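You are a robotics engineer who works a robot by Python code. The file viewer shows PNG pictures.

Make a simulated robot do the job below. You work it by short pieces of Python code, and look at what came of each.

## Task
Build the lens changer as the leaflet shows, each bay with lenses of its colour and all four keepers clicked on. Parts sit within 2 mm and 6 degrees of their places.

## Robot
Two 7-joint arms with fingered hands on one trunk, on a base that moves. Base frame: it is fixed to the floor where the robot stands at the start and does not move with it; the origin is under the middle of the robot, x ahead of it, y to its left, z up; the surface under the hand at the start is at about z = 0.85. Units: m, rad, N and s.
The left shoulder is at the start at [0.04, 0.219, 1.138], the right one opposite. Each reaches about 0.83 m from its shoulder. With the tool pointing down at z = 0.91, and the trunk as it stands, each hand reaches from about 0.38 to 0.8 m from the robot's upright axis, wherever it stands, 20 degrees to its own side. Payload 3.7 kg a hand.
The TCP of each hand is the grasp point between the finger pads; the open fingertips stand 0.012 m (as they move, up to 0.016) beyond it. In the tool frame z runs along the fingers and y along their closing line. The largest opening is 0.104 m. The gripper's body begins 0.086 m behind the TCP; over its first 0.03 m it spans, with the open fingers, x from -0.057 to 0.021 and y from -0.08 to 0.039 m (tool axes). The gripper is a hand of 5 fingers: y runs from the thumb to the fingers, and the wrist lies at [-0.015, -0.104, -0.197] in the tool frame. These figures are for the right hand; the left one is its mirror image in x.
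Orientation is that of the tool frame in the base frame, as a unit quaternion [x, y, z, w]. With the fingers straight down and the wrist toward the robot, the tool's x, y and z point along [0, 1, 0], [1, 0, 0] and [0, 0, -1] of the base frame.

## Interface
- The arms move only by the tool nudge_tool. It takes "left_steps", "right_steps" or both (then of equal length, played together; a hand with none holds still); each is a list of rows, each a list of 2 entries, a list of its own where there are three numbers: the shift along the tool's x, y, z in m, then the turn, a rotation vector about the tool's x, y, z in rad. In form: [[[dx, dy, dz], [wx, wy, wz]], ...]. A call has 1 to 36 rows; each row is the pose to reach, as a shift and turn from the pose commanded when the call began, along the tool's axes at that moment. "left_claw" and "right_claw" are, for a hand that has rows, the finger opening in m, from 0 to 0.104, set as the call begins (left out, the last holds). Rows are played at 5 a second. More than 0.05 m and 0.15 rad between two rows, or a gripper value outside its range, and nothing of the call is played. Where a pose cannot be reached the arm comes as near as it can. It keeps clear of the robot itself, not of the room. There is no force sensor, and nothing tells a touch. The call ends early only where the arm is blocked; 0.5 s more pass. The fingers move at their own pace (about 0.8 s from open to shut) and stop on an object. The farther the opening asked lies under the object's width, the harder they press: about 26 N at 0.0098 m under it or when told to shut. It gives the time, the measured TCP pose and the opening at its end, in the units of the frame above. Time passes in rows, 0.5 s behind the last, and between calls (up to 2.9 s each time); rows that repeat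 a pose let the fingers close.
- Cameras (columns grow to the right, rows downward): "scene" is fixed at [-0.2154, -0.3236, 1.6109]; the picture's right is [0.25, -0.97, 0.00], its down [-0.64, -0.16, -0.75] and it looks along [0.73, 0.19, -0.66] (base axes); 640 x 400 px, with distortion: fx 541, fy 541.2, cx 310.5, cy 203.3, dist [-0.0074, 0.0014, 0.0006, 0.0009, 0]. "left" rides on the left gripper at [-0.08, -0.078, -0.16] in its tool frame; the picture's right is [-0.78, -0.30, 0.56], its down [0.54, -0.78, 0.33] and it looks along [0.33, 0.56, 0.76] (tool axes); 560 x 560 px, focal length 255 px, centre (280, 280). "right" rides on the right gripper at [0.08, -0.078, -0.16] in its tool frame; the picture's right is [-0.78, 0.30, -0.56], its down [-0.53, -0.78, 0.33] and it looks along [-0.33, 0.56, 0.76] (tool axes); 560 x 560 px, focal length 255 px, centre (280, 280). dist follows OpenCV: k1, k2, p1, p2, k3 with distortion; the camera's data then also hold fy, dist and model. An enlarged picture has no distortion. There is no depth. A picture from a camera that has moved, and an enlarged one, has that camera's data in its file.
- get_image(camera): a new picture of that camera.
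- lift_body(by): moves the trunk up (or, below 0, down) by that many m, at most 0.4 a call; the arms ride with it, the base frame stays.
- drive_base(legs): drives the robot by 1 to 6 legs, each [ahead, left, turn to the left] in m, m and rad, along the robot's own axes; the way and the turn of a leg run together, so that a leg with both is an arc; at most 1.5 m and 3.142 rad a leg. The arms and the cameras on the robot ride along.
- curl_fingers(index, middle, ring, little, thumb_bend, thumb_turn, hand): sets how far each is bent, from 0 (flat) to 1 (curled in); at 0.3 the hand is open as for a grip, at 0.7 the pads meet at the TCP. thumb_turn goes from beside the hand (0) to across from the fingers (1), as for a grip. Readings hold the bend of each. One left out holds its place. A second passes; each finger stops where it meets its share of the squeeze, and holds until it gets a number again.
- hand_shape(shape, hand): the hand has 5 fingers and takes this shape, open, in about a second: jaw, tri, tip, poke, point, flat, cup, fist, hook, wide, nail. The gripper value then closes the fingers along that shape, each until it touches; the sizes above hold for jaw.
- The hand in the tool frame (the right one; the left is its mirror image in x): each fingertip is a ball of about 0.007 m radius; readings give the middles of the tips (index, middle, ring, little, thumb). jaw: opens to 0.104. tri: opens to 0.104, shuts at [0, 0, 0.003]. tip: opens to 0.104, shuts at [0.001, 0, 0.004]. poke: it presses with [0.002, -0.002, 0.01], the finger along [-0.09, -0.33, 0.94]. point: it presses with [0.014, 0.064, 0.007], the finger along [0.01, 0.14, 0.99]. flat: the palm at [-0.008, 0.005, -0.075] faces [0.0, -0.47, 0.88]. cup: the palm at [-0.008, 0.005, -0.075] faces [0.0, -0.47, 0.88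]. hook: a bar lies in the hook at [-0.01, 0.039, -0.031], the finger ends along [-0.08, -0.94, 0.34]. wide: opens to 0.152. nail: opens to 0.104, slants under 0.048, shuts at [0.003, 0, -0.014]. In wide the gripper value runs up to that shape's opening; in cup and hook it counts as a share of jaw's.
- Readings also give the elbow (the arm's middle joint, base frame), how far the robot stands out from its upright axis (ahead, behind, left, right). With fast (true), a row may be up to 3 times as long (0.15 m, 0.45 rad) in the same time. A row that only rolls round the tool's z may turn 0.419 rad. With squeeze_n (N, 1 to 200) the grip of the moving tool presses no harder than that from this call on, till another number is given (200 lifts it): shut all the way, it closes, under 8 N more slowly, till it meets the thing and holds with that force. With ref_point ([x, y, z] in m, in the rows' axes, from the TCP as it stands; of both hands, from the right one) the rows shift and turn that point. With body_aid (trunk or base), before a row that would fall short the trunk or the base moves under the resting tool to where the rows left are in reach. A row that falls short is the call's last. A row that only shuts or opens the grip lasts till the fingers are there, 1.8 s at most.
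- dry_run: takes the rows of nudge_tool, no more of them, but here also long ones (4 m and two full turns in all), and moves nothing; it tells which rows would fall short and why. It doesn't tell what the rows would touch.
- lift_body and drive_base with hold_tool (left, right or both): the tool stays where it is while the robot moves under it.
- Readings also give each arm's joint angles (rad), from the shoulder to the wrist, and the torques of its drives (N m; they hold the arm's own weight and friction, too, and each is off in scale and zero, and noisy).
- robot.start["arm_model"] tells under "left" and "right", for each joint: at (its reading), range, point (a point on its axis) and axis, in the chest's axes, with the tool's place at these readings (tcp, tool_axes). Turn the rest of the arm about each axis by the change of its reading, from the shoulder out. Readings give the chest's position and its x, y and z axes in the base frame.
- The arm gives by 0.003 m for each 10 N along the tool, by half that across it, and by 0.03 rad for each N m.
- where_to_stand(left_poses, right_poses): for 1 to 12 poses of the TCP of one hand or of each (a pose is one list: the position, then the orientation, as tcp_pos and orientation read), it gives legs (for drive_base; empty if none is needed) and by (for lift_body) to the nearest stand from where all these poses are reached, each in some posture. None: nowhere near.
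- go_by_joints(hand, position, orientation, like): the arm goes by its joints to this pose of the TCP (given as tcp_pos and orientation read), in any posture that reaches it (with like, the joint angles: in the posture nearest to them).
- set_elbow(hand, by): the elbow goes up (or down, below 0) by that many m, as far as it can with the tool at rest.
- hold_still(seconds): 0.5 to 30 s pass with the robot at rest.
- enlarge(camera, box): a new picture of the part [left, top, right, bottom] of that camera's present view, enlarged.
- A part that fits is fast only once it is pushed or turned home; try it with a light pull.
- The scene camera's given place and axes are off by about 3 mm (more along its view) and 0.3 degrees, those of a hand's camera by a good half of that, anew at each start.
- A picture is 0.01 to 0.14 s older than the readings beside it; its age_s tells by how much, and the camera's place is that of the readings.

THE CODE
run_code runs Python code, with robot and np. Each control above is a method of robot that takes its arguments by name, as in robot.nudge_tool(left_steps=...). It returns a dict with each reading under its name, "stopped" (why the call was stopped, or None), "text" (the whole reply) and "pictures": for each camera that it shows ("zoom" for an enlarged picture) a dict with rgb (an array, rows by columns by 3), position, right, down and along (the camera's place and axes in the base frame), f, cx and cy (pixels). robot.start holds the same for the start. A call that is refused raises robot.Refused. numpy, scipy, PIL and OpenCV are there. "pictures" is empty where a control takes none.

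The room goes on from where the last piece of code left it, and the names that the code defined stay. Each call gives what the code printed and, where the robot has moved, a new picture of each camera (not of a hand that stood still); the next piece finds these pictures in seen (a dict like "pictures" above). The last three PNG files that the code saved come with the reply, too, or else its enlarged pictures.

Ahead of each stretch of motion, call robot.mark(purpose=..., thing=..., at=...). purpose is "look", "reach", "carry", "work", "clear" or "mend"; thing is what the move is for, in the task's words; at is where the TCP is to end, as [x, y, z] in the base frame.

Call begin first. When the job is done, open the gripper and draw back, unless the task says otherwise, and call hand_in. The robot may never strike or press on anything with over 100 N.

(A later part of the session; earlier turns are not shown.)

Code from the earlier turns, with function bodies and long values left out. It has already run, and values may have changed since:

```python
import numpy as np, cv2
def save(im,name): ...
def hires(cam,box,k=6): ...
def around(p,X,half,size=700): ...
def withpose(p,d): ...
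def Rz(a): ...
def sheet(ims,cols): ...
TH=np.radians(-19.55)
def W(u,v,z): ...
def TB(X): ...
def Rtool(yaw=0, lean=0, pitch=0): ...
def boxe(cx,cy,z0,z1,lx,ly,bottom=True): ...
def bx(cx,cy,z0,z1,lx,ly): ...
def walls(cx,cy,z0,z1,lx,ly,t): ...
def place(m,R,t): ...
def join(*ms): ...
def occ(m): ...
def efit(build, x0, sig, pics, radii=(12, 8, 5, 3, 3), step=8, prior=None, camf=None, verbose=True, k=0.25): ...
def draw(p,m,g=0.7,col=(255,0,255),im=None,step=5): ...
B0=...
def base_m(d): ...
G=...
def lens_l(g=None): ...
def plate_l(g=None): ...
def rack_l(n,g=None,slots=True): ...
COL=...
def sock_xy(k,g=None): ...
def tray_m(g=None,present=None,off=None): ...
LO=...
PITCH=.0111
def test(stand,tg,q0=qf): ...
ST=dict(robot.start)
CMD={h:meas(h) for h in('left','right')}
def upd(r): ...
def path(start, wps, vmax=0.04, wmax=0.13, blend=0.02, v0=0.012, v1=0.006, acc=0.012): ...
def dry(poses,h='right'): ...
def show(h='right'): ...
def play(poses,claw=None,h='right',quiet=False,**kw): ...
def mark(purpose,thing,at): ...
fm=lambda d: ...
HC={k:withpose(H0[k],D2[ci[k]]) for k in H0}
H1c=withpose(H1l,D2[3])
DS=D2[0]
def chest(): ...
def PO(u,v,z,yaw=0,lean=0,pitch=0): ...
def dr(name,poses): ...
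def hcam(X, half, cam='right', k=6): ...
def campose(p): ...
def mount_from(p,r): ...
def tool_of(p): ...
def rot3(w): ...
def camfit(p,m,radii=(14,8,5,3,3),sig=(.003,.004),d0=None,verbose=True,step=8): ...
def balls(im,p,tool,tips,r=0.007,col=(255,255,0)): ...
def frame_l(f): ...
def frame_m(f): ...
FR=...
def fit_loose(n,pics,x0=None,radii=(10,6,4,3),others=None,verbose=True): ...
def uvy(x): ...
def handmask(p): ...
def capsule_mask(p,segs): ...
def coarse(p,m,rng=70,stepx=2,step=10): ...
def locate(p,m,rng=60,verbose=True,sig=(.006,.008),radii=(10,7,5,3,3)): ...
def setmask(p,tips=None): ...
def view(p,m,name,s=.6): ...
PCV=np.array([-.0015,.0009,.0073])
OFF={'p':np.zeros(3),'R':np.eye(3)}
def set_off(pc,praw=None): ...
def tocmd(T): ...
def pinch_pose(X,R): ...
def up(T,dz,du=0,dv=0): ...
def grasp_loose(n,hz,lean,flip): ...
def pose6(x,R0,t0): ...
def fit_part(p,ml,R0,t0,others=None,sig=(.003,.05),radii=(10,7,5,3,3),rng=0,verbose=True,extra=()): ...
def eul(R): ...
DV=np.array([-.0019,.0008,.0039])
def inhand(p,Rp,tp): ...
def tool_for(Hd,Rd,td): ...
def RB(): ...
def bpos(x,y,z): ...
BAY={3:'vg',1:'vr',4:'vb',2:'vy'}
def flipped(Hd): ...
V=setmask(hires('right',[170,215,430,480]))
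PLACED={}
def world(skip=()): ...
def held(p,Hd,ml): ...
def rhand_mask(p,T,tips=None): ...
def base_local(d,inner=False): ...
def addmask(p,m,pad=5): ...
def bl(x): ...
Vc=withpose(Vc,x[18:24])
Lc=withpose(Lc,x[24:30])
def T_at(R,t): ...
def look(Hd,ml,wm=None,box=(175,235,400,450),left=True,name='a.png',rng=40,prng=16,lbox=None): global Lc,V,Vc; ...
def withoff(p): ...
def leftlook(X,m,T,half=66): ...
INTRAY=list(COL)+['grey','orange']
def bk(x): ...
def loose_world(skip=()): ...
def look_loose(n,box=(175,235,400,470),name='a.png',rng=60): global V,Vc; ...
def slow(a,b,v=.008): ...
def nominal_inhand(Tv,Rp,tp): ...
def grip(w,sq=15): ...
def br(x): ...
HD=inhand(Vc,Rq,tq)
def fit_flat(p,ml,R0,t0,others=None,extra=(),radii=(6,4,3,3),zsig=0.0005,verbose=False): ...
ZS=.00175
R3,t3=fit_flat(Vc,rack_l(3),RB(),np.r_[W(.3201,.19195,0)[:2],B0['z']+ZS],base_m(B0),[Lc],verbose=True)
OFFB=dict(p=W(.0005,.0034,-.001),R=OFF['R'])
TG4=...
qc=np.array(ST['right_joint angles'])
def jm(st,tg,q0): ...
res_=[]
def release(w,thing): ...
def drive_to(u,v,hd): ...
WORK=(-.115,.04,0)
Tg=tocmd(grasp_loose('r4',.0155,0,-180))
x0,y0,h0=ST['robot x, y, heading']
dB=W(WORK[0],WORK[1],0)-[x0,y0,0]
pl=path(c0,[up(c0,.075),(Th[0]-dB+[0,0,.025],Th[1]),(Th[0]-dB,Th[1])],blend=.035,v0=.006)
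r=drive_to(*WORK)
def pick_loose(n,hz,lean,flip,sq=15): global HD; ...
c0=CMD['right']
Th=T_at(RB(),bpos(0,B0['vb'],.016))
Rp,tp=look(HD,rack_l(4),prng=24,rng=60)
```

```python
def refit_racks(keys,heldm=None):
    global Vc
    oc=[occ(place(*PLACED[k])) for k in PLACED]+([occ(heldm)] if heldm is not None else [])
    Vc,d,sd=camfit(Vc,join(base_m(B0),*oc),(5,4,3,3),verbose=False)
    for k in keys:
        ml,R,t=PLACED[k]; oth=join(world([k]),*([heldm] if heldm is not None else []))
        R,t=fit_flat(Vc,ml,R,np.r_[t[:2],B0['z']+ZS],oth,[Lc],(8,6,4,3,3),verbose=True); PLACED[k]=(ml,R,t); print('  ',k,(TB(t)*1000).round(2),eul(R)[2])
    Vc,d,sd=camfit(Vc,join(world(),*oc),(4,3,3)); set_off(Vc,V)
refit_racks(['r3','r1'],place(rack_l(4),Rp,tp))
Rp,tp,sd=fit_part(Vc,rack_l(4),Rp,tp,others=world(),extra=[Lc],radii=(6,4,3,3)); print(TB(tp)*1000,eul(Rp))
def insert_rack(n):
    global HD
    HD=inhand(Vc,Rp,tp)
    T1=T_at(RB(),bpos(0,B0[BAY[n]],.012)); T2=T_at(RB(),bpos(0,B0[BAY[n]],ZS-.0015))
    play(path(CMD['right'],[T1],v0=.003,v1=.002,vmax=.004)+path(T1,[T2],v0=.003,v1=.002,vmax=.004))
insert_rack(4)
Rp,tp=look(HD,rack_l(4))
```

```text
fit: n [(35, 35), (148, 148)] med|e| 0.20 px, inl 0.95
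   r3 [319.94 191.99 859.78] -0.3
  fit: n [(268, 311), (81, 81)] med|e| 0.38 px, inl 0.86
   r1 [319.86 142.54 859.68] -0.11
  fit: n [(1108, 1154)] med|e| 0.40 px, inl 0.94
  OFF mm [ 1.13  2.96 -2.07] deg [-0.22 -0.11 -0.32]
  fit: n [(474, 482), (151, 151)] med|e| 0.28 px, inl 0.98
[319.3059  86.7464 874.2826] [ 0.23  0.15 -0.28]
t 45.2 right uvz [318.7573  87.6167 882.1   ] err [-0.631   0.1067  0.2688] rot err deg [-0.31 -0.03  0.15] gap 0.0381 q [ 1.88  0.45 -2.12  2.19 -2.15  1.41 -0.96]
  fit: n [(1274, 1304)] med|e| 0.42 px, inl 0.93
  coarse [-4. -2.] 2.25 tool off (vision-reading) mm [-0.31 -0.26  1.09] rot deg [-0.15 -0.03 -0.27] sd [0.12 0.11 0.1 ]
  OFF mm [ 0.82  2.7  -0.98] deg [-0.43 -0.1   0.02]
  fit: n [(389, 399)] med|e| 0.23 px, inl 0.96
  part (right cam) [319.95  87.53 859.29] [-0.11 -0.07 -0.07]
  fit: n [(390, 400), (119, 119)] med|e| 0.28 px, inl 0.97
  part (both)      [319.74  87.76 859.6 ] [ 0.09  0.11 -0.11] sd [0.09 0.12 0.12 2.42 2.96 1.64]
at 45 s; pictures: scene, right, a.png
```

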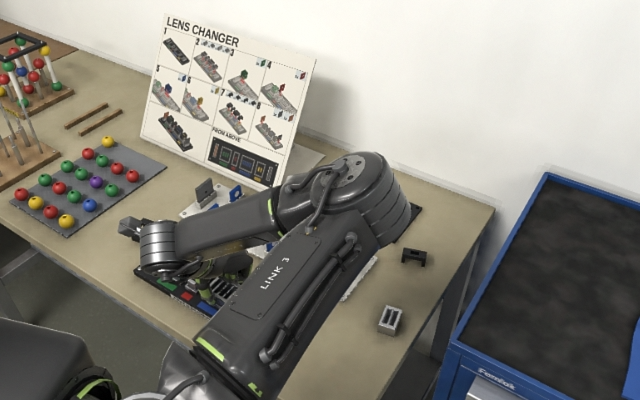

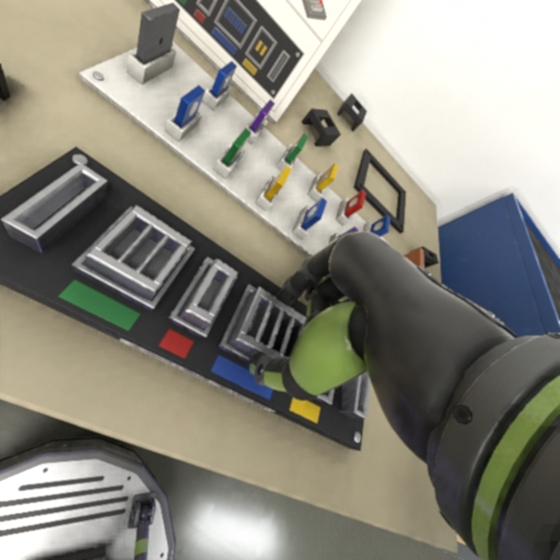

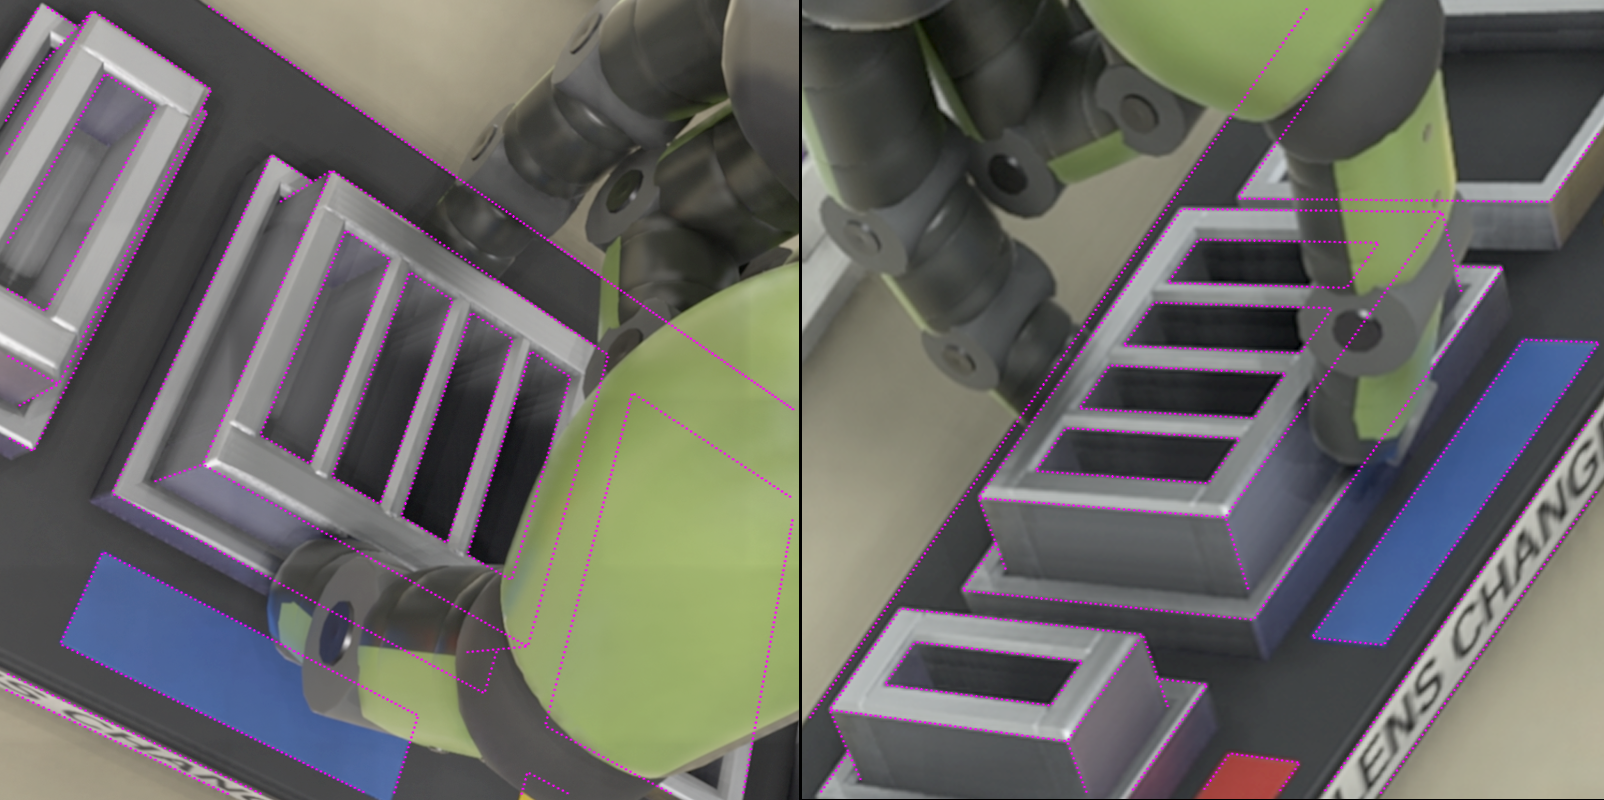

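```python
PLACED['r4']=(rack_l(4),Rz(TH+np.radians(eul(Rp)[2])),tp)
OFFB=dict(p=W(.001,.0029,-.002),R=OFF['R'])
release(0.056,'4-slot rack in the blue bay')
OFF.update(p=W(.003,.001,0),R=np.eye(3)); c0=CMD['right']
Tg=tocmd(grasp_loose('r2',.0155,0,0)); Th=up(Tg,.028)
mark('reach','2-slot rack for the yellow bay',Tg[0])
pl=path(c0,[up(c0,.055),up(Tg,.065,-.01,.02),Th],blend=.03,v0=.006)
dry(pl); play(pl); print(TB(ST['right_elbow']))
look_loose('r2',box=(150,215,400,480),rng=70)
```

```text
12 rows; every row is in reach
right fingertips at the last pose, as now bent (base frame): [[0.384, -0.316, 0.893], [0.344, -0.319, 0.944], [0.339, -0.335, 0.955], [0.337, -0.346, 0.96], [0.313, -0.306, 0.894]]
t 50.3 right uvz [ 434.8707 -174.2235  896.7   ] err [ 2.4393  2.2653 -0.1812] rot err deg [ 0.1  -0.06 -0.22] gap 0.0558 q [ 2.02  1.48 -2.2   2.09 -2.15  0.96 -2.18]
[ 0.146  -0.4323  1.146 ]
  fit: n [(580, 612)] med|e| 0.42 px, inl 0.83
  coarse [14. -6.] 1.84 tool off (vision-reading) mm [-1.44  1.27 -2.03] rot deg [-0.18 -0.22 -0.23] sd [0.21 0.28 0.14]
  OFF mm [ 1.56  2.27 -2.03] deg [-0.19 -0.22 -0.31]
  fit: n [(377, 391)] med|e| 0.44 px, inl 0.95
   r2 was [ 436.6 -176.8   11.3] now [ 436.6 -176.8   11.1]
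  pinch [ 435.2 -175.5  887.6]
at 50 s; pictures: scene, right, a.png
```

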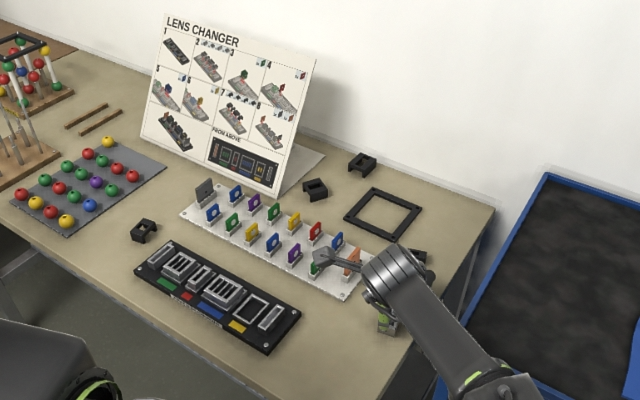

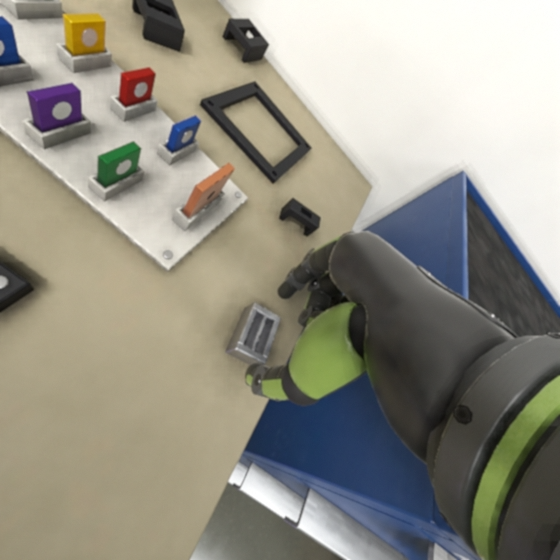

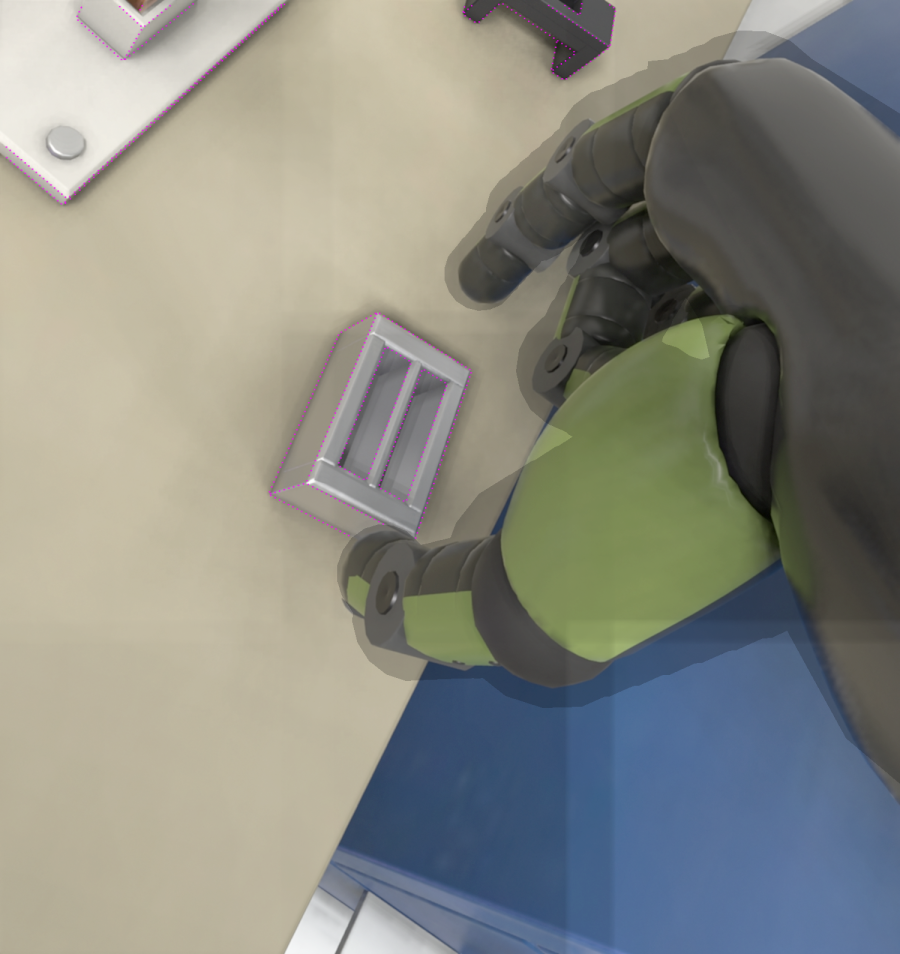

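```python
Sx=hires('scene',[128,232,310,360]); Sxc=locate(withpose(Sx,DS),world(),rng=10,sig=(.001,.001))
pick_loose('r2',.0155,0,0)
OFF.update(OFFB); c0=CMD['right']
Th=T_at(RB(),bpos(0,B0['vy'],.016))
mark('carry','2-slot rack into the yellow bay',T_at(RB(),bpos(0,B0['vy'],ZS))[0])
play(path(c0,[up(c0,.065,-.02),up(Th,.035),Th],blend=0.025,v0=.006,v1=.004))
Rp,tp=look(HD,rack_l(2),prng=24,rng=60); print('bay',TB(bpos(0,B0['vy'],0))*1000)
view(Sxc,world(),'b.png',1)
```

```text
fit: n [(1344, 1365)] med|e| 0.26 px, inl 0.96
  coarse [ 0. -2.] 2.79 tool off (vision-reading) mm [-0.27 -0.56  0.43] rot deg [ 0.01  0.02 -0.01] sd [0.46 0.47 0.57]
t 51.3 right uvz [ 434.2999 -177.3975  870.8   ] err [ 0.4021  0.3521 -0.1071] rot err deg [-0.25 -0.32  0.17] gap 0.0558 q [ 1.96  1.46 -2.22  2.06 -2.22  0.88 -2.14]
gap 0.0381 [-0.0004, 0.0251, 0.0049] [0.0001, -0.028, 0.0024]
t 56.0 right uvz [319.5619  26.7786 899.5   ] err [1.4659 0.5554 0.664 ] rot err deg [-0.2   0.02  0.12] gap 0.038 q [ 1.82  0.73 -2.02  2.35 -2.24  1.51 -1.09]
  fit: n [(1054, 1081)] med|e| 0.51 px, inl 0.95
  coarse [-8.  0.] 2.47 tool off (vision-reading) mm [-0.01 -0.66  0.49] rot deg [-0.22 -0.34 -0.32] sd [0.15 0.25 0.14]
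  OFF mm [ 0.99  2.24 -1.51] deg [-0.41 -0.26 -0.17]
  fit: n [(341, 347)] med|e| 0.16 px, inl 1.00
  part (right cam) [319.24  27.3  873.89] [-0.4  -0.3  -0.73]
  fit: n [(342, 347), (110, 112)] med|e| 0.28 px, inl 0.98
  part (both)      [319.08  27.45 874.24] [-0.41 -0.22 -0.76] sd [0.07 0.07 0.1  2.01 2.77 1.6 ]
bay [319.9939  27.6219 858.036 ]
at 56 s; pictures: scene, right, a.png, b.png
```

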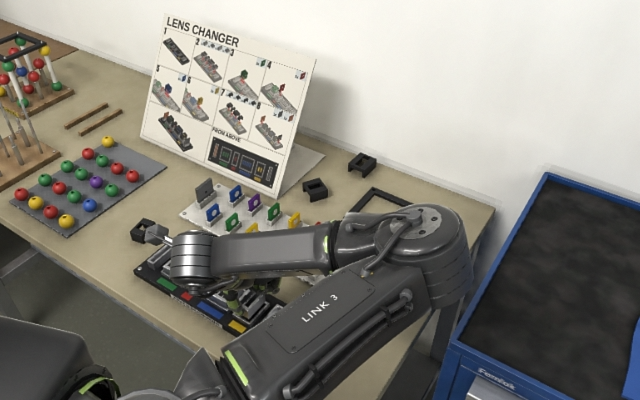

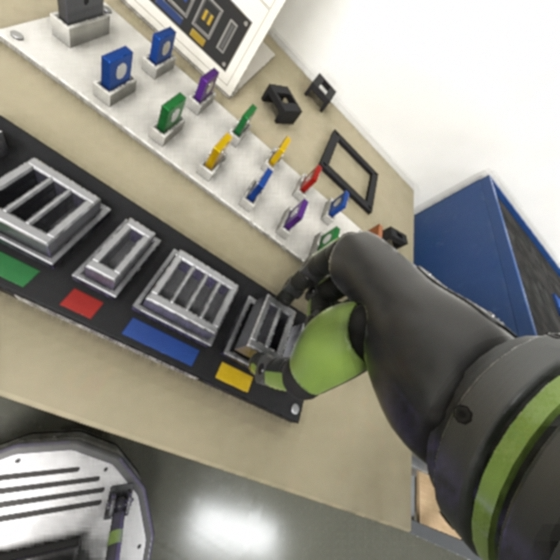

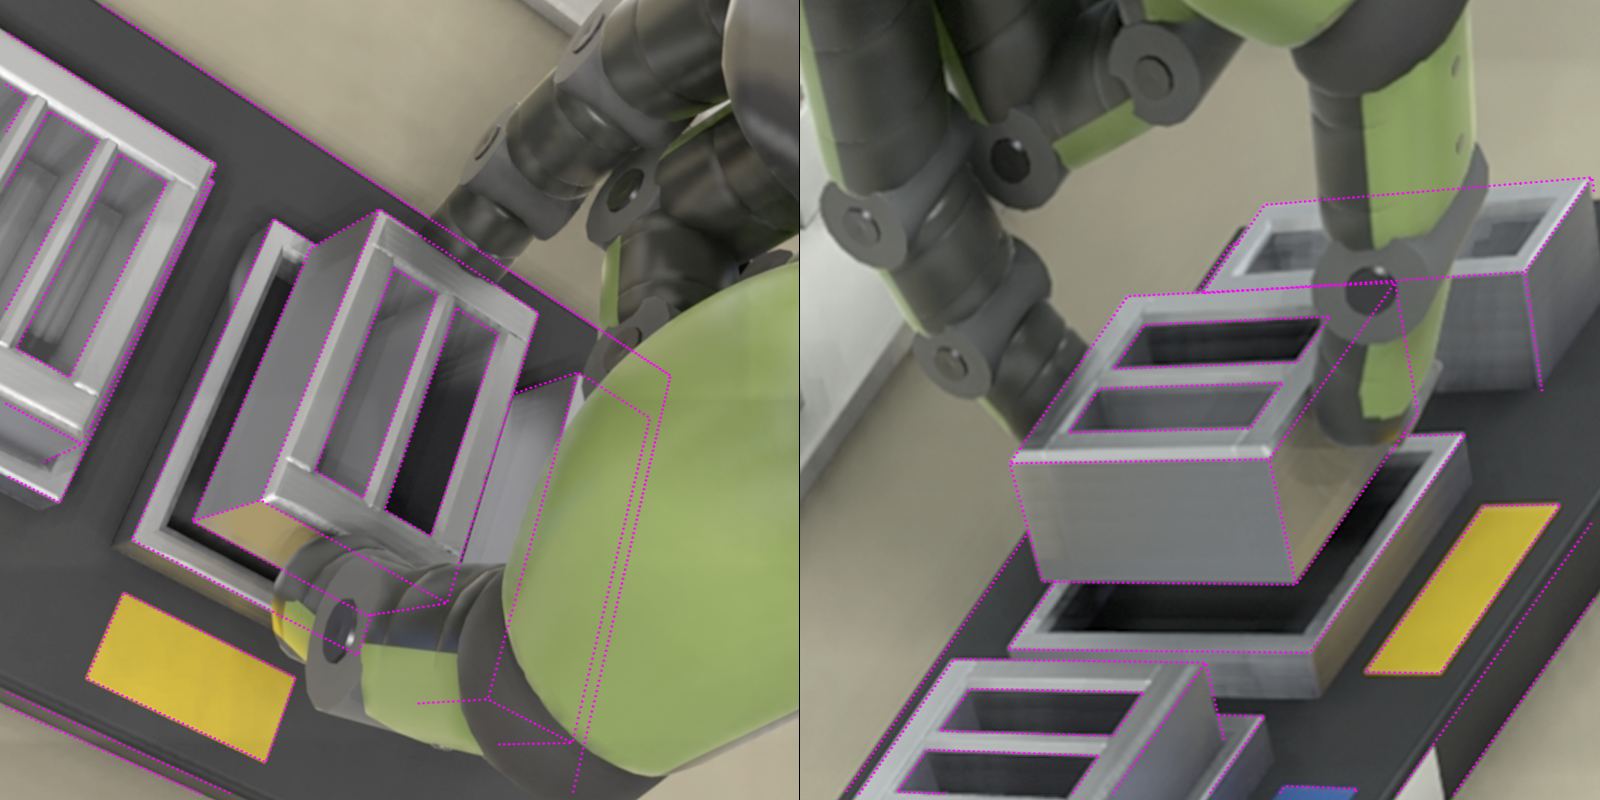

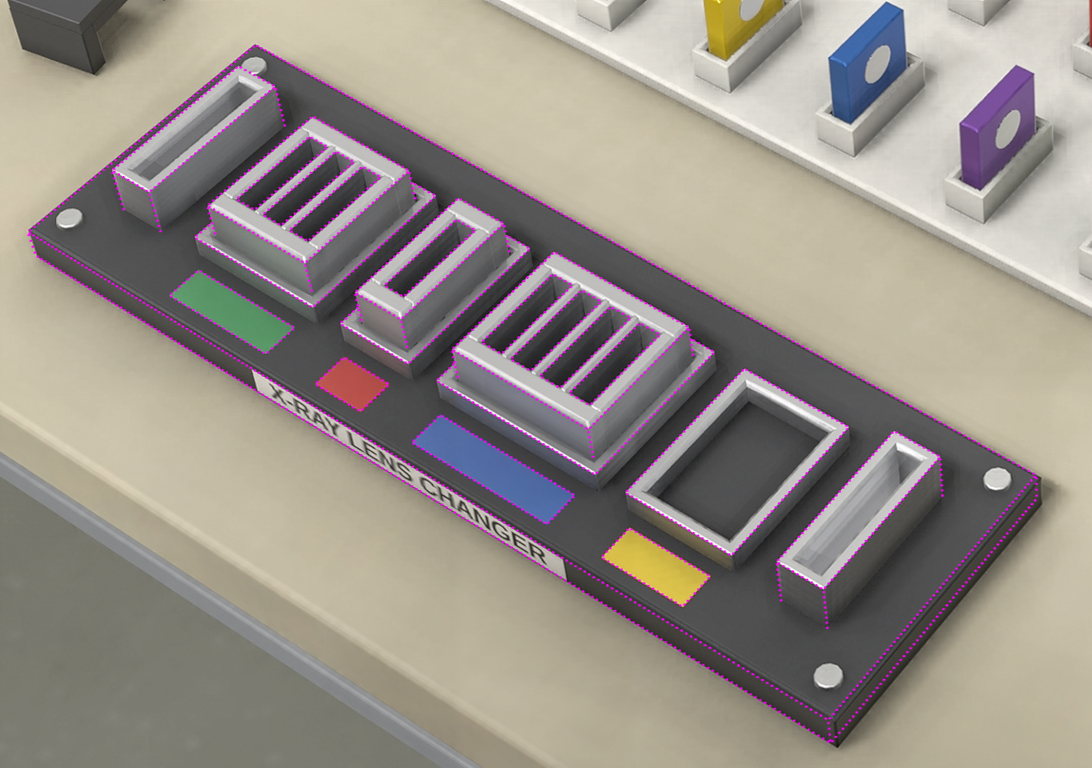

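```python
insert_rack(2)
Rp,tp=look(HD,rack_l(2))
```

```text
t 57.5 right uvz [319.8631  25.9305 885.5   ] err [ 0.7807 -0.2995  2.6134] rot err deg [-0.23 -0.05  0.01] gap 0.0379 q [ 1.78  0.73 -2.04  2.34 -2.29  1.48 -1.08]
  fit: n [(1114, 1140)] med|e| 0.50 px, inl 0.93
  coarse [-2.  6.] 2.31 tool off (vision-reading) mm [0.39 0.37 0.97] rot deg [-0.17 -0.23 -0.35] sd [0.14 0.22 0.12]
  OFF mm [ 1.38  2.61 -0.54] deg [-0.4  -0.22 -0.32]
  fit: n [(270, 274)] med|e| 0.22 px, inl 0.95
  part (right cam) [320.56  27.49 859.18] [-0.32 -0.3  -0.18]
  fit: n [(272, 275), (83, 83)] med|e| 0.25 px, inl 0.96
  part (both)      [320.27  27.81 859.65] [-0.04 -0.08 -0.26] sd [0.1  0.13 0.13 3.42 4.21 2.31]
at 58 s; pictures: scene, right, a.png
```

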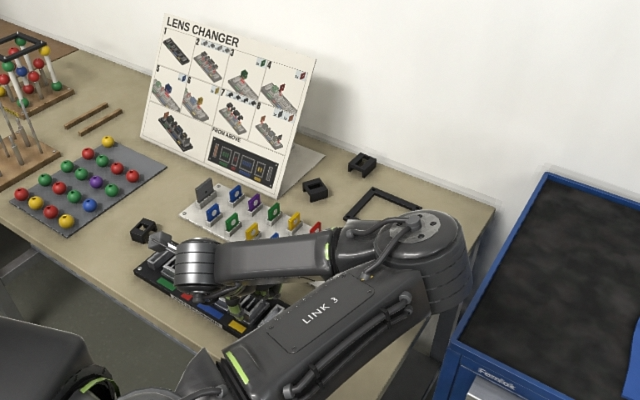

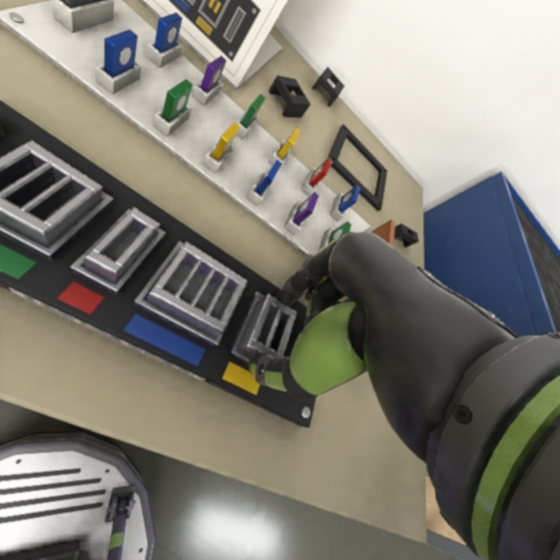

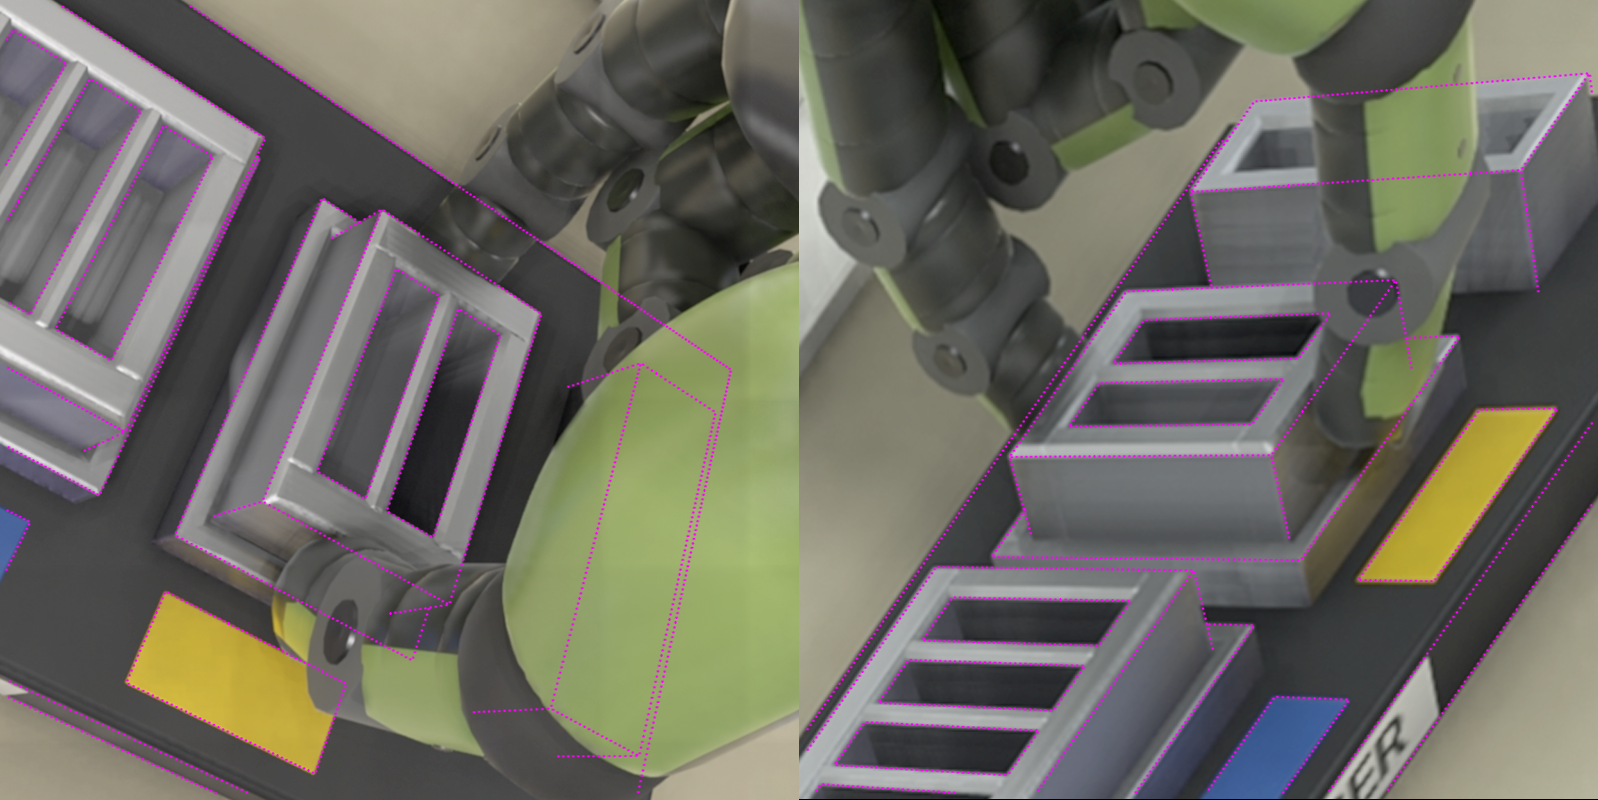

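```python
PLACED['r2']=(rack_l(2),Rz(TH+np.radians(eul(Rp)[2])),tp)
OFFB=dict(p=W(.001,.0027,-.0018),R=OFF['R']); OFFT=dict(p=W(.003,.002,-.0015),R=OFF['R'])
release(0.054,'2-slot rack in the yellow bay')
def RTr(): return Rz(TH+G['tyaw'])
def sock_pos(k):
    x,y=sock_xy(k); return W(G['tu'],G['tv'],G['lz'])+RTr()@np.array([x,y,0])
LP_={k:(RTr(),sock_pos(k)) for k in INTRAY}
def item_l(k): return plate_l() if isinstance(k,str) else lens_l()
def item_h(k): return G['ehh'] if isinstance(k,str) else G['lh']
GD=.005
def grasp_item(k,lean=0):
    R,t=LP_[k]; return pinch_pose(t+R@np.array([0,0,item_h(k)-GD]),Rtool(eul(R)[2],lean))
def reach_item(k,thing,claw,lift=.055,lean=0):
    OFF.update(OFFT); c0=CMD['right']; Tg=tocmd(grasp_item(k,lean)); Th=up(Tg,.02)
    mark('reach',thing,Tg[0])
    z=max(c0[0][2]+.03,Tg[0][2]+lift)
    pl=path(c0,[up(c0,z-c0[0][2]),up(Tg,z-Tg[0][2]),Th],blend=.025,v0=.006,v1=.005)
    return pl
pl=reach_item((0,5),'green lens',.042)
play(pl[:4],quiet=True) if 0 else None
play(pl,claw=.052)
def look_item(k,box=(175,235,400,450),name='a.png',rng=50,left=False):
    global V,Vc,Lc
    V=setmask(hires('right',box)); V0=withoff(V)
    rest=join(tray_m(present=[j for j in INTRAY if j!=k]),world(),frame_m(FR))
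    Vc=locate(V0,join(rest,place(item_l(k),*LP_[k])),rng=rng); set_off(Vc,V)
    t,R=tool_of(Vc); ex=[]
    if left: Lc=leftlook(t+R@PCV,world(),(t,R),46); ex=[Lc]
    R0,t0=LP_[k]; Rl,tl,sd=fit_part(Vc,item_l(k),R0,t0,others=rest,sig=(.0006,.02),radii=(7,5,3,3),extra=ex)
    print('  item',k,'was',(TB(t0)*1000).round(2),'now',(TB(tl)*1000).round(2),eul(Rl),'pinch',(TB(t+R@PCV)*1000).round(1)); LP_[k]=(Rl,tl)
    m=join(rest,place(item_l(k),Rl,tl)); a=draw(around(Vc,tl+[0,0,.03],.06,800),m)
    save(sheet([a,draw(around(Lc,tl+[0,0,.03],.06,800),m)],2) if left else a,name)
look_item((0,5))
```

```text
t 61.0 right uvz [457.628  -14.1818 911.6   ] err [ 0.6645 -0.4446  1.0676] rot err deg [-0.01 -0.08  0.25] gap 0.0527 q [ 1.83  0.89 -2.    1.95 -2.18  1.22 -1.57]
  fit: n [(1076, 1090)] med|e| 0.61 px, inl 0.84
  coarse [-2. -2.] 2.05 tool off (vision-reading) mm [-0.79 -0.22  0.63] rot deg [ 0.19 -0.21 -0.14] sd [0.16 0.16 0.14]
  OFF mm [ 2.21  1.78 -0.87] deg [ 0.08 -0.27  0.24]
  fit: n [(144, 144)] med|e| 0.23 px, inl 0.80
  item (0, 5) was [460.86 -13.24 852.5 ] now [460.9  -13.17 852.47] [ 0.02 -0.26  0.17] pinch [460.1 -13.4 902.3]
at 61 s; pictures: scene, right, a.png
```

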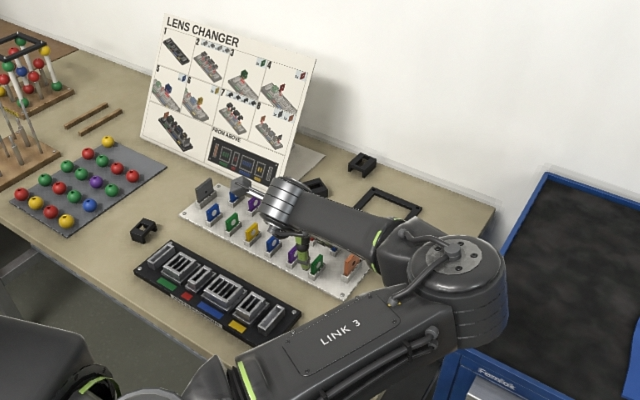

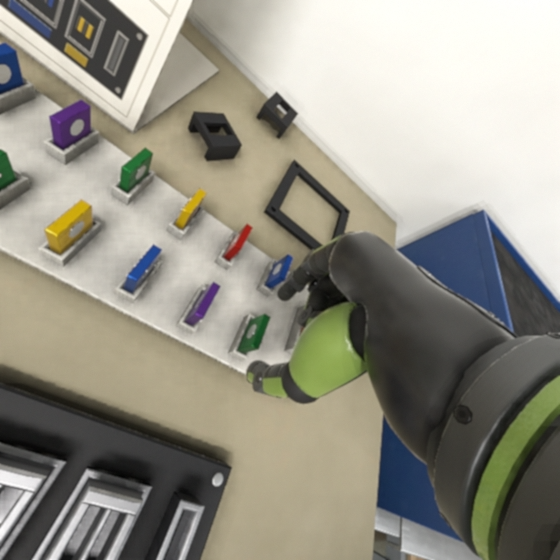

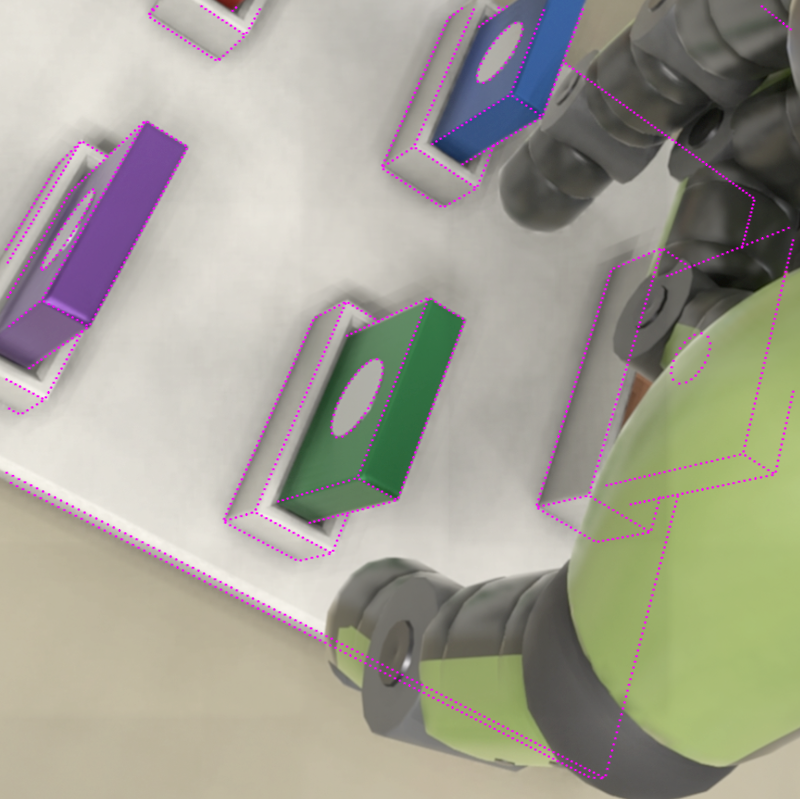

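```python
G['sz']=.8518
def tray_m(g=None,present=None,off=None):
    g=g or G; present=list(COL)+['grey','orange'] if present is None else present
    S=boxe(0,0,g['zt'],g['tz'],g['tl'],g['tw']); B=[bx(0,0,g['zt'],min(g['tz'],g['sz']),g['tl'],g['tw'])]; ms=[]
    for k in list(COL)+['grey','orange']:
        x,y=sock_xy(k,g); e=isinstance(k,str); l,h=(g['esl'],g['esh']) if e else (g['sl'],g['sh'])
        S+=boxe(x,y,g['sz'],.85025+h,l,g['sw']); B+=walls(x,y,g['tz'],.85025+h,l,g['sw'],0.0025)
        if k in present: ms.append(place(plate_l(g) if e else lens_l(g),np.eye(3),np.array([x,y,g['lz']])))
    return place(join((np.array(S),B),*ms),Rz(TH+g['tyaw']),W(g['tu'],g['tv'],0))
TK=['ll','lt','lh','lr','lc','el','et','ehh','er','ec','tz','sz','tu','tv','tyaw','tl','tw','sl','sw','sh','rowu','lp','ev','esl','esh']
Vw=setmask(hires('right',[30,90,330,400])); Vwc=dict(Vw); Vwc.update({k:Vc[k] for k in('position','right','down','along')})
tv=[HC['scene'],HC['left'],HC['right'],H1c,Vwc]
def bt(x):
    g=dict(G); g.update(zip(TK,x[30:])); return tray_m(g)
x,sd=efit(bt,np.r_[np.zeros(30),[G[k] for k in TK]],np.r_[([.0004]*3+[.0005]*3)*4,[.002]*3+[.004]*3,[.001]*len(TK)],tv,(6,5,4,3,3),10,camf=lambda x,i,p:withpose(p,x[6*i:6*i+6]))
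print(x[:30].reshape(5,6)*1000); tn=dict(zip(TK,x[30:])); print(fm(tn)); G.update(tn)
Vc=withpose(Vc,x[24:30]); set_off(Vc,V)
LP_={k:(RTr(),sock_pos(k)) for k in INTRAY}
k=(0,5); Rl,tl,sd=fit_part(Vc,lens_l(),*LP_[k],others=tray_m(present=[j for j in INTRAY if j!=k]),sig=(.0006,.02),radii=(5,3,3)); LP_[k]=(Rl,tl); print(TB(tl)*1000,eul(Rl))
Tv=grasp_item(k); Tg=tocmd(Tv)
play(slow(CMD['right'],Tg),claw=.042)
look_item(k,left=True,rng=20)
t,R=tool_of(Vc); tips=[np.array(ST['right_fingertips'][i])+DV for i in(0,4)]; print(tips)
X=LP_[k][1]+[0,0,.03]
Sz=hcam(X,.05,'scene'); Szc=locate(withpose(Sz,DS),tray_m(),rng=10,sig=(.001,.001))
ims=[]
for P in(Vc,Lc,Szc):
    q=around(P,X,.04,600); ims.append(balls(draw(q,place(lens_l(),*LP_[k])),q,(t,R),tips))
save(sheet(ims,3),'a.png')
```

```text
fit: n [(1500, 1533), (2000, 2042), (1731, 1799), (1388, 1403), (2305, 2323)] med|e| 0.31 px, inl 0.90
[[-0.0886  0.0665  0.0279  0.0387 -0.0402 -0.0861]
 [-0.0006 -0.0047 -0.0464  0.0333 -0.0317 -0.0049]
 [ 0.0456  0.068   0.0934 -0.1242  0.1458  0.0822]
 [ 0.0168 -0.169   0.0389  0.1106  0.0458  0.0667]
 [ 0.7363  0.9807  0.0201 -4.1801  3.1247 -1.5794]]
ll=29.89 lt=7.03 lh=34.29 lr=6.71 lc=22.69 el=44.02 et=7.03 ehh=48.48 er=5.07 ec=27.94 tz=850.16 sz=851.22 tu=496.29 tv=112.51 tyaw=-1.33 tl=124.96 tw=402.58 sl=37.99 sw=14.57 sh=12.61 rowu=35.24 lp=50.31 ev=179.07 esl=52.00 esh=16.44
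  OFF mm [ 2.21  2.03 -0.59] deg [-0.21 -0.18  0.15]
  fit: n [(142, 143)] med|e| 0.22 px, inl 0.82
[460.6919 -13.3687 852.3801] [-0.29  0.49 -0.23]
t 62.1 right uvz [458.5703 -13.8472 889.4   ] err [ 0.7324 -0.0955 -0.1579] rot err deg [-0.01  0.1  -0.02] gap 0.0421 q [ 1.78  0.88 -2.02  1.93 -2.23  1.2  -1.53]
  fit: n [(894, 912)] med|e| 0.31 px, inl 0.91
  coarse [ 4. -2.] 2.02 tool off (vision-reading) mm [-0.2   0.02 -1.5 ] rot deg [-0.21 -0.16 -0.12] sd [0.15 0.13 0.12]
  OFF mm [ 2.01  2.05 -2.09] deg [-0.14 -0.09 -0.18]
  fit: n [(157, 158), (48, 48)] med|e| 0.32 px, inl 0.91
  item (0, 5) was [460.69 -13.37 852.38] now [460.46 -13.39 852.53] [-0.47  1.   -0.28] pinch [460.7 -13.2 880.2]
[array([-0.0017,  0.0281,  0.0073]), array([-0.0015, -0.0289,  0.0072])]
  fit: n [(259, 359)] med|e| 0.31 px, inl 0.86
  coarse [0. 0.] 1.42 tool off (vision-reading) mm [-0.08  0.06  0.05] rot deg [-0.01 -0.    0.  ] sd [0.76 0.7  0.8 ]
at 62 s; pictures: scene, right, a.png
```

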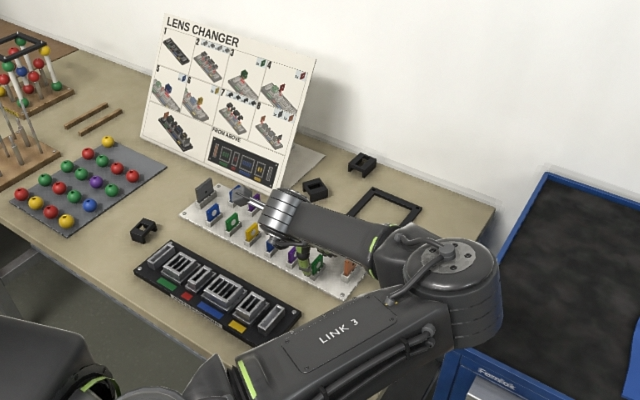

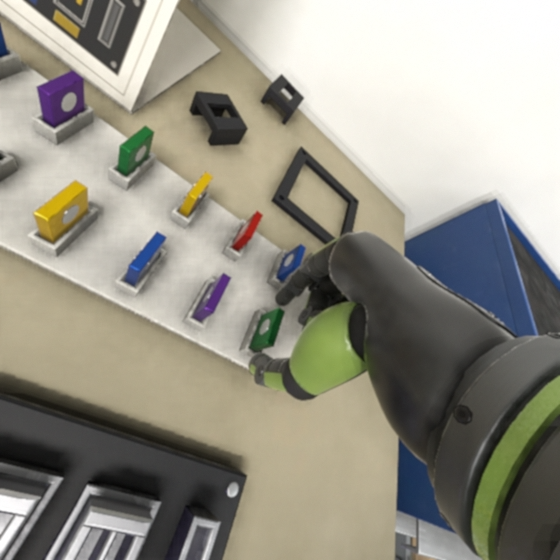

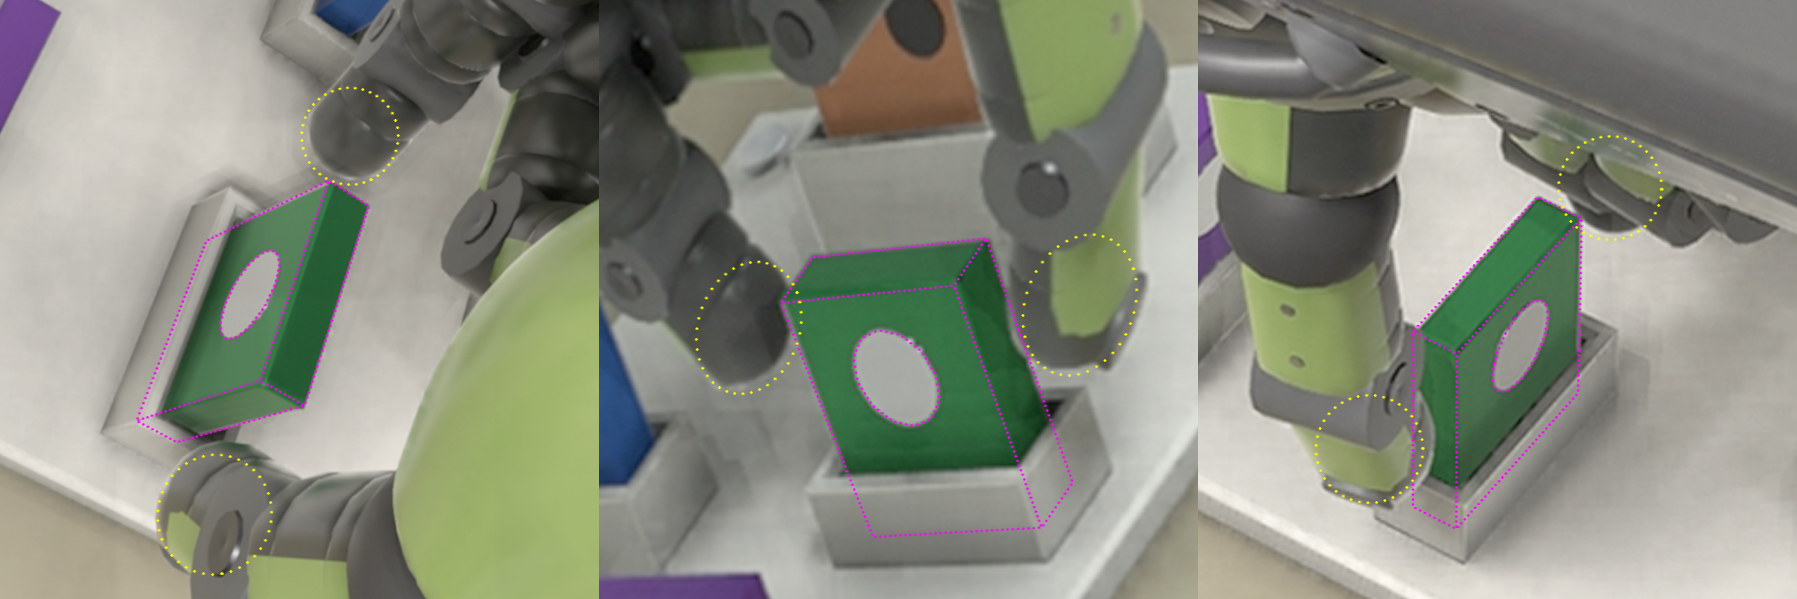

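```python
def slot_pose(n,i):
    ml,R,t=PLACED['r%d'%n]; return R,t+R@np.array([0,(i-(n-1)/2)*PITCH,0])
def pinch_item(k,w,sq=10,adj=True):
    global HD
    Tv=grasp_item(k); Tg=tocmd(Tv)
    r=play([Tg] if adj else [CMD['right']],claw=0.0,squeeze_n=sq,quiet=True); g=ST['right_finger_gap']; print('gap',g,ST['right_fingertips'][0],ST['right_fingertips'][4])
    HD=nominal_inhand(Tv,*LP_[k]); return g
g_=pinch_item(k,.030)
if g_>.031: play([CMD['right']]); g_=ST['right_finger_gap']; print(g_)
assert .021<g_<.031
def carry_item(k,Rd,td,hover,thing,seat,lift=.06):
    c0=CMD['right']; OFF.update(OFFB); Th=T_at(Rd,td+[0,0,hover])
    mark('carry',thing,T_at(Rd,td+[0,0,seat])[0])
    a=up(c0,.014); z=max(c0[0][2]+lift,Th[0][2]+.022)
    pl=path(c0,[a],v0=.004,v1=.008,vmax=.008)+path(a,[up(c0,z-c0[0][2]),up(Th,z-Th[0][2]),Th],blend=.02,v0=.012,v1=.004)
    play(pl); INTRAY.remove(k)
Rd,td=slot_pose(3,0)
carry_item(k,Rd,td,.032,'green lens into the green bay',.003)
Rp,tp=look(HD,lens_l(),prng=24,rng=60); print('slot',TB(td)*1000,eul(Rd))
```

```text
gap 0.0293 [0.0004, 0.0197, 0.0039] [-0.0002, -0.0228, 0.0032]
t 65.8 right uvz [319.1005 180.4854 932.3   ] err [1.2362 0.8474 2.1321] rot err deg [-0.16 -0.01  0.  ] gap 0.0256 q [ 1.83  0.24 -1.87  1.94 -2.02  1.56 -1.06]
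  fit: n [(1522, 1566)] med|e| 0.35 px, inl 0.93
  coarse [4. 4.] 2.32 tool off (vision-reading) mm [0.09 1.13 0.2 ] rot deg [ 0.04 -0.32 -0.26] sd [0.18 0.11 0.14]
  OFF mm [ 1.09  3.83 -1.6 ] deg [-0.34 -0.37 -0.17]
  fit: n [(143, 143)] med|e| 0.13 px, inl 0.91
  part (right cam) [318.84 183.87 894.64] [-0.03 -3.12  0.68]
  fit: n [(143, 143), (48, 51)] med|e| 0.21 px, inl 0.83
  part (both)      [318.9  183.84 894.56] [-0.01 -3.2   0.71] sd [0.18 0.28 0.55 3.67 6.73 3.8 ]
slot [319.884  180.893  859.7812] [ 0.   0.  -0.3]
at 66 s; pictures: scene, right, a.png
```

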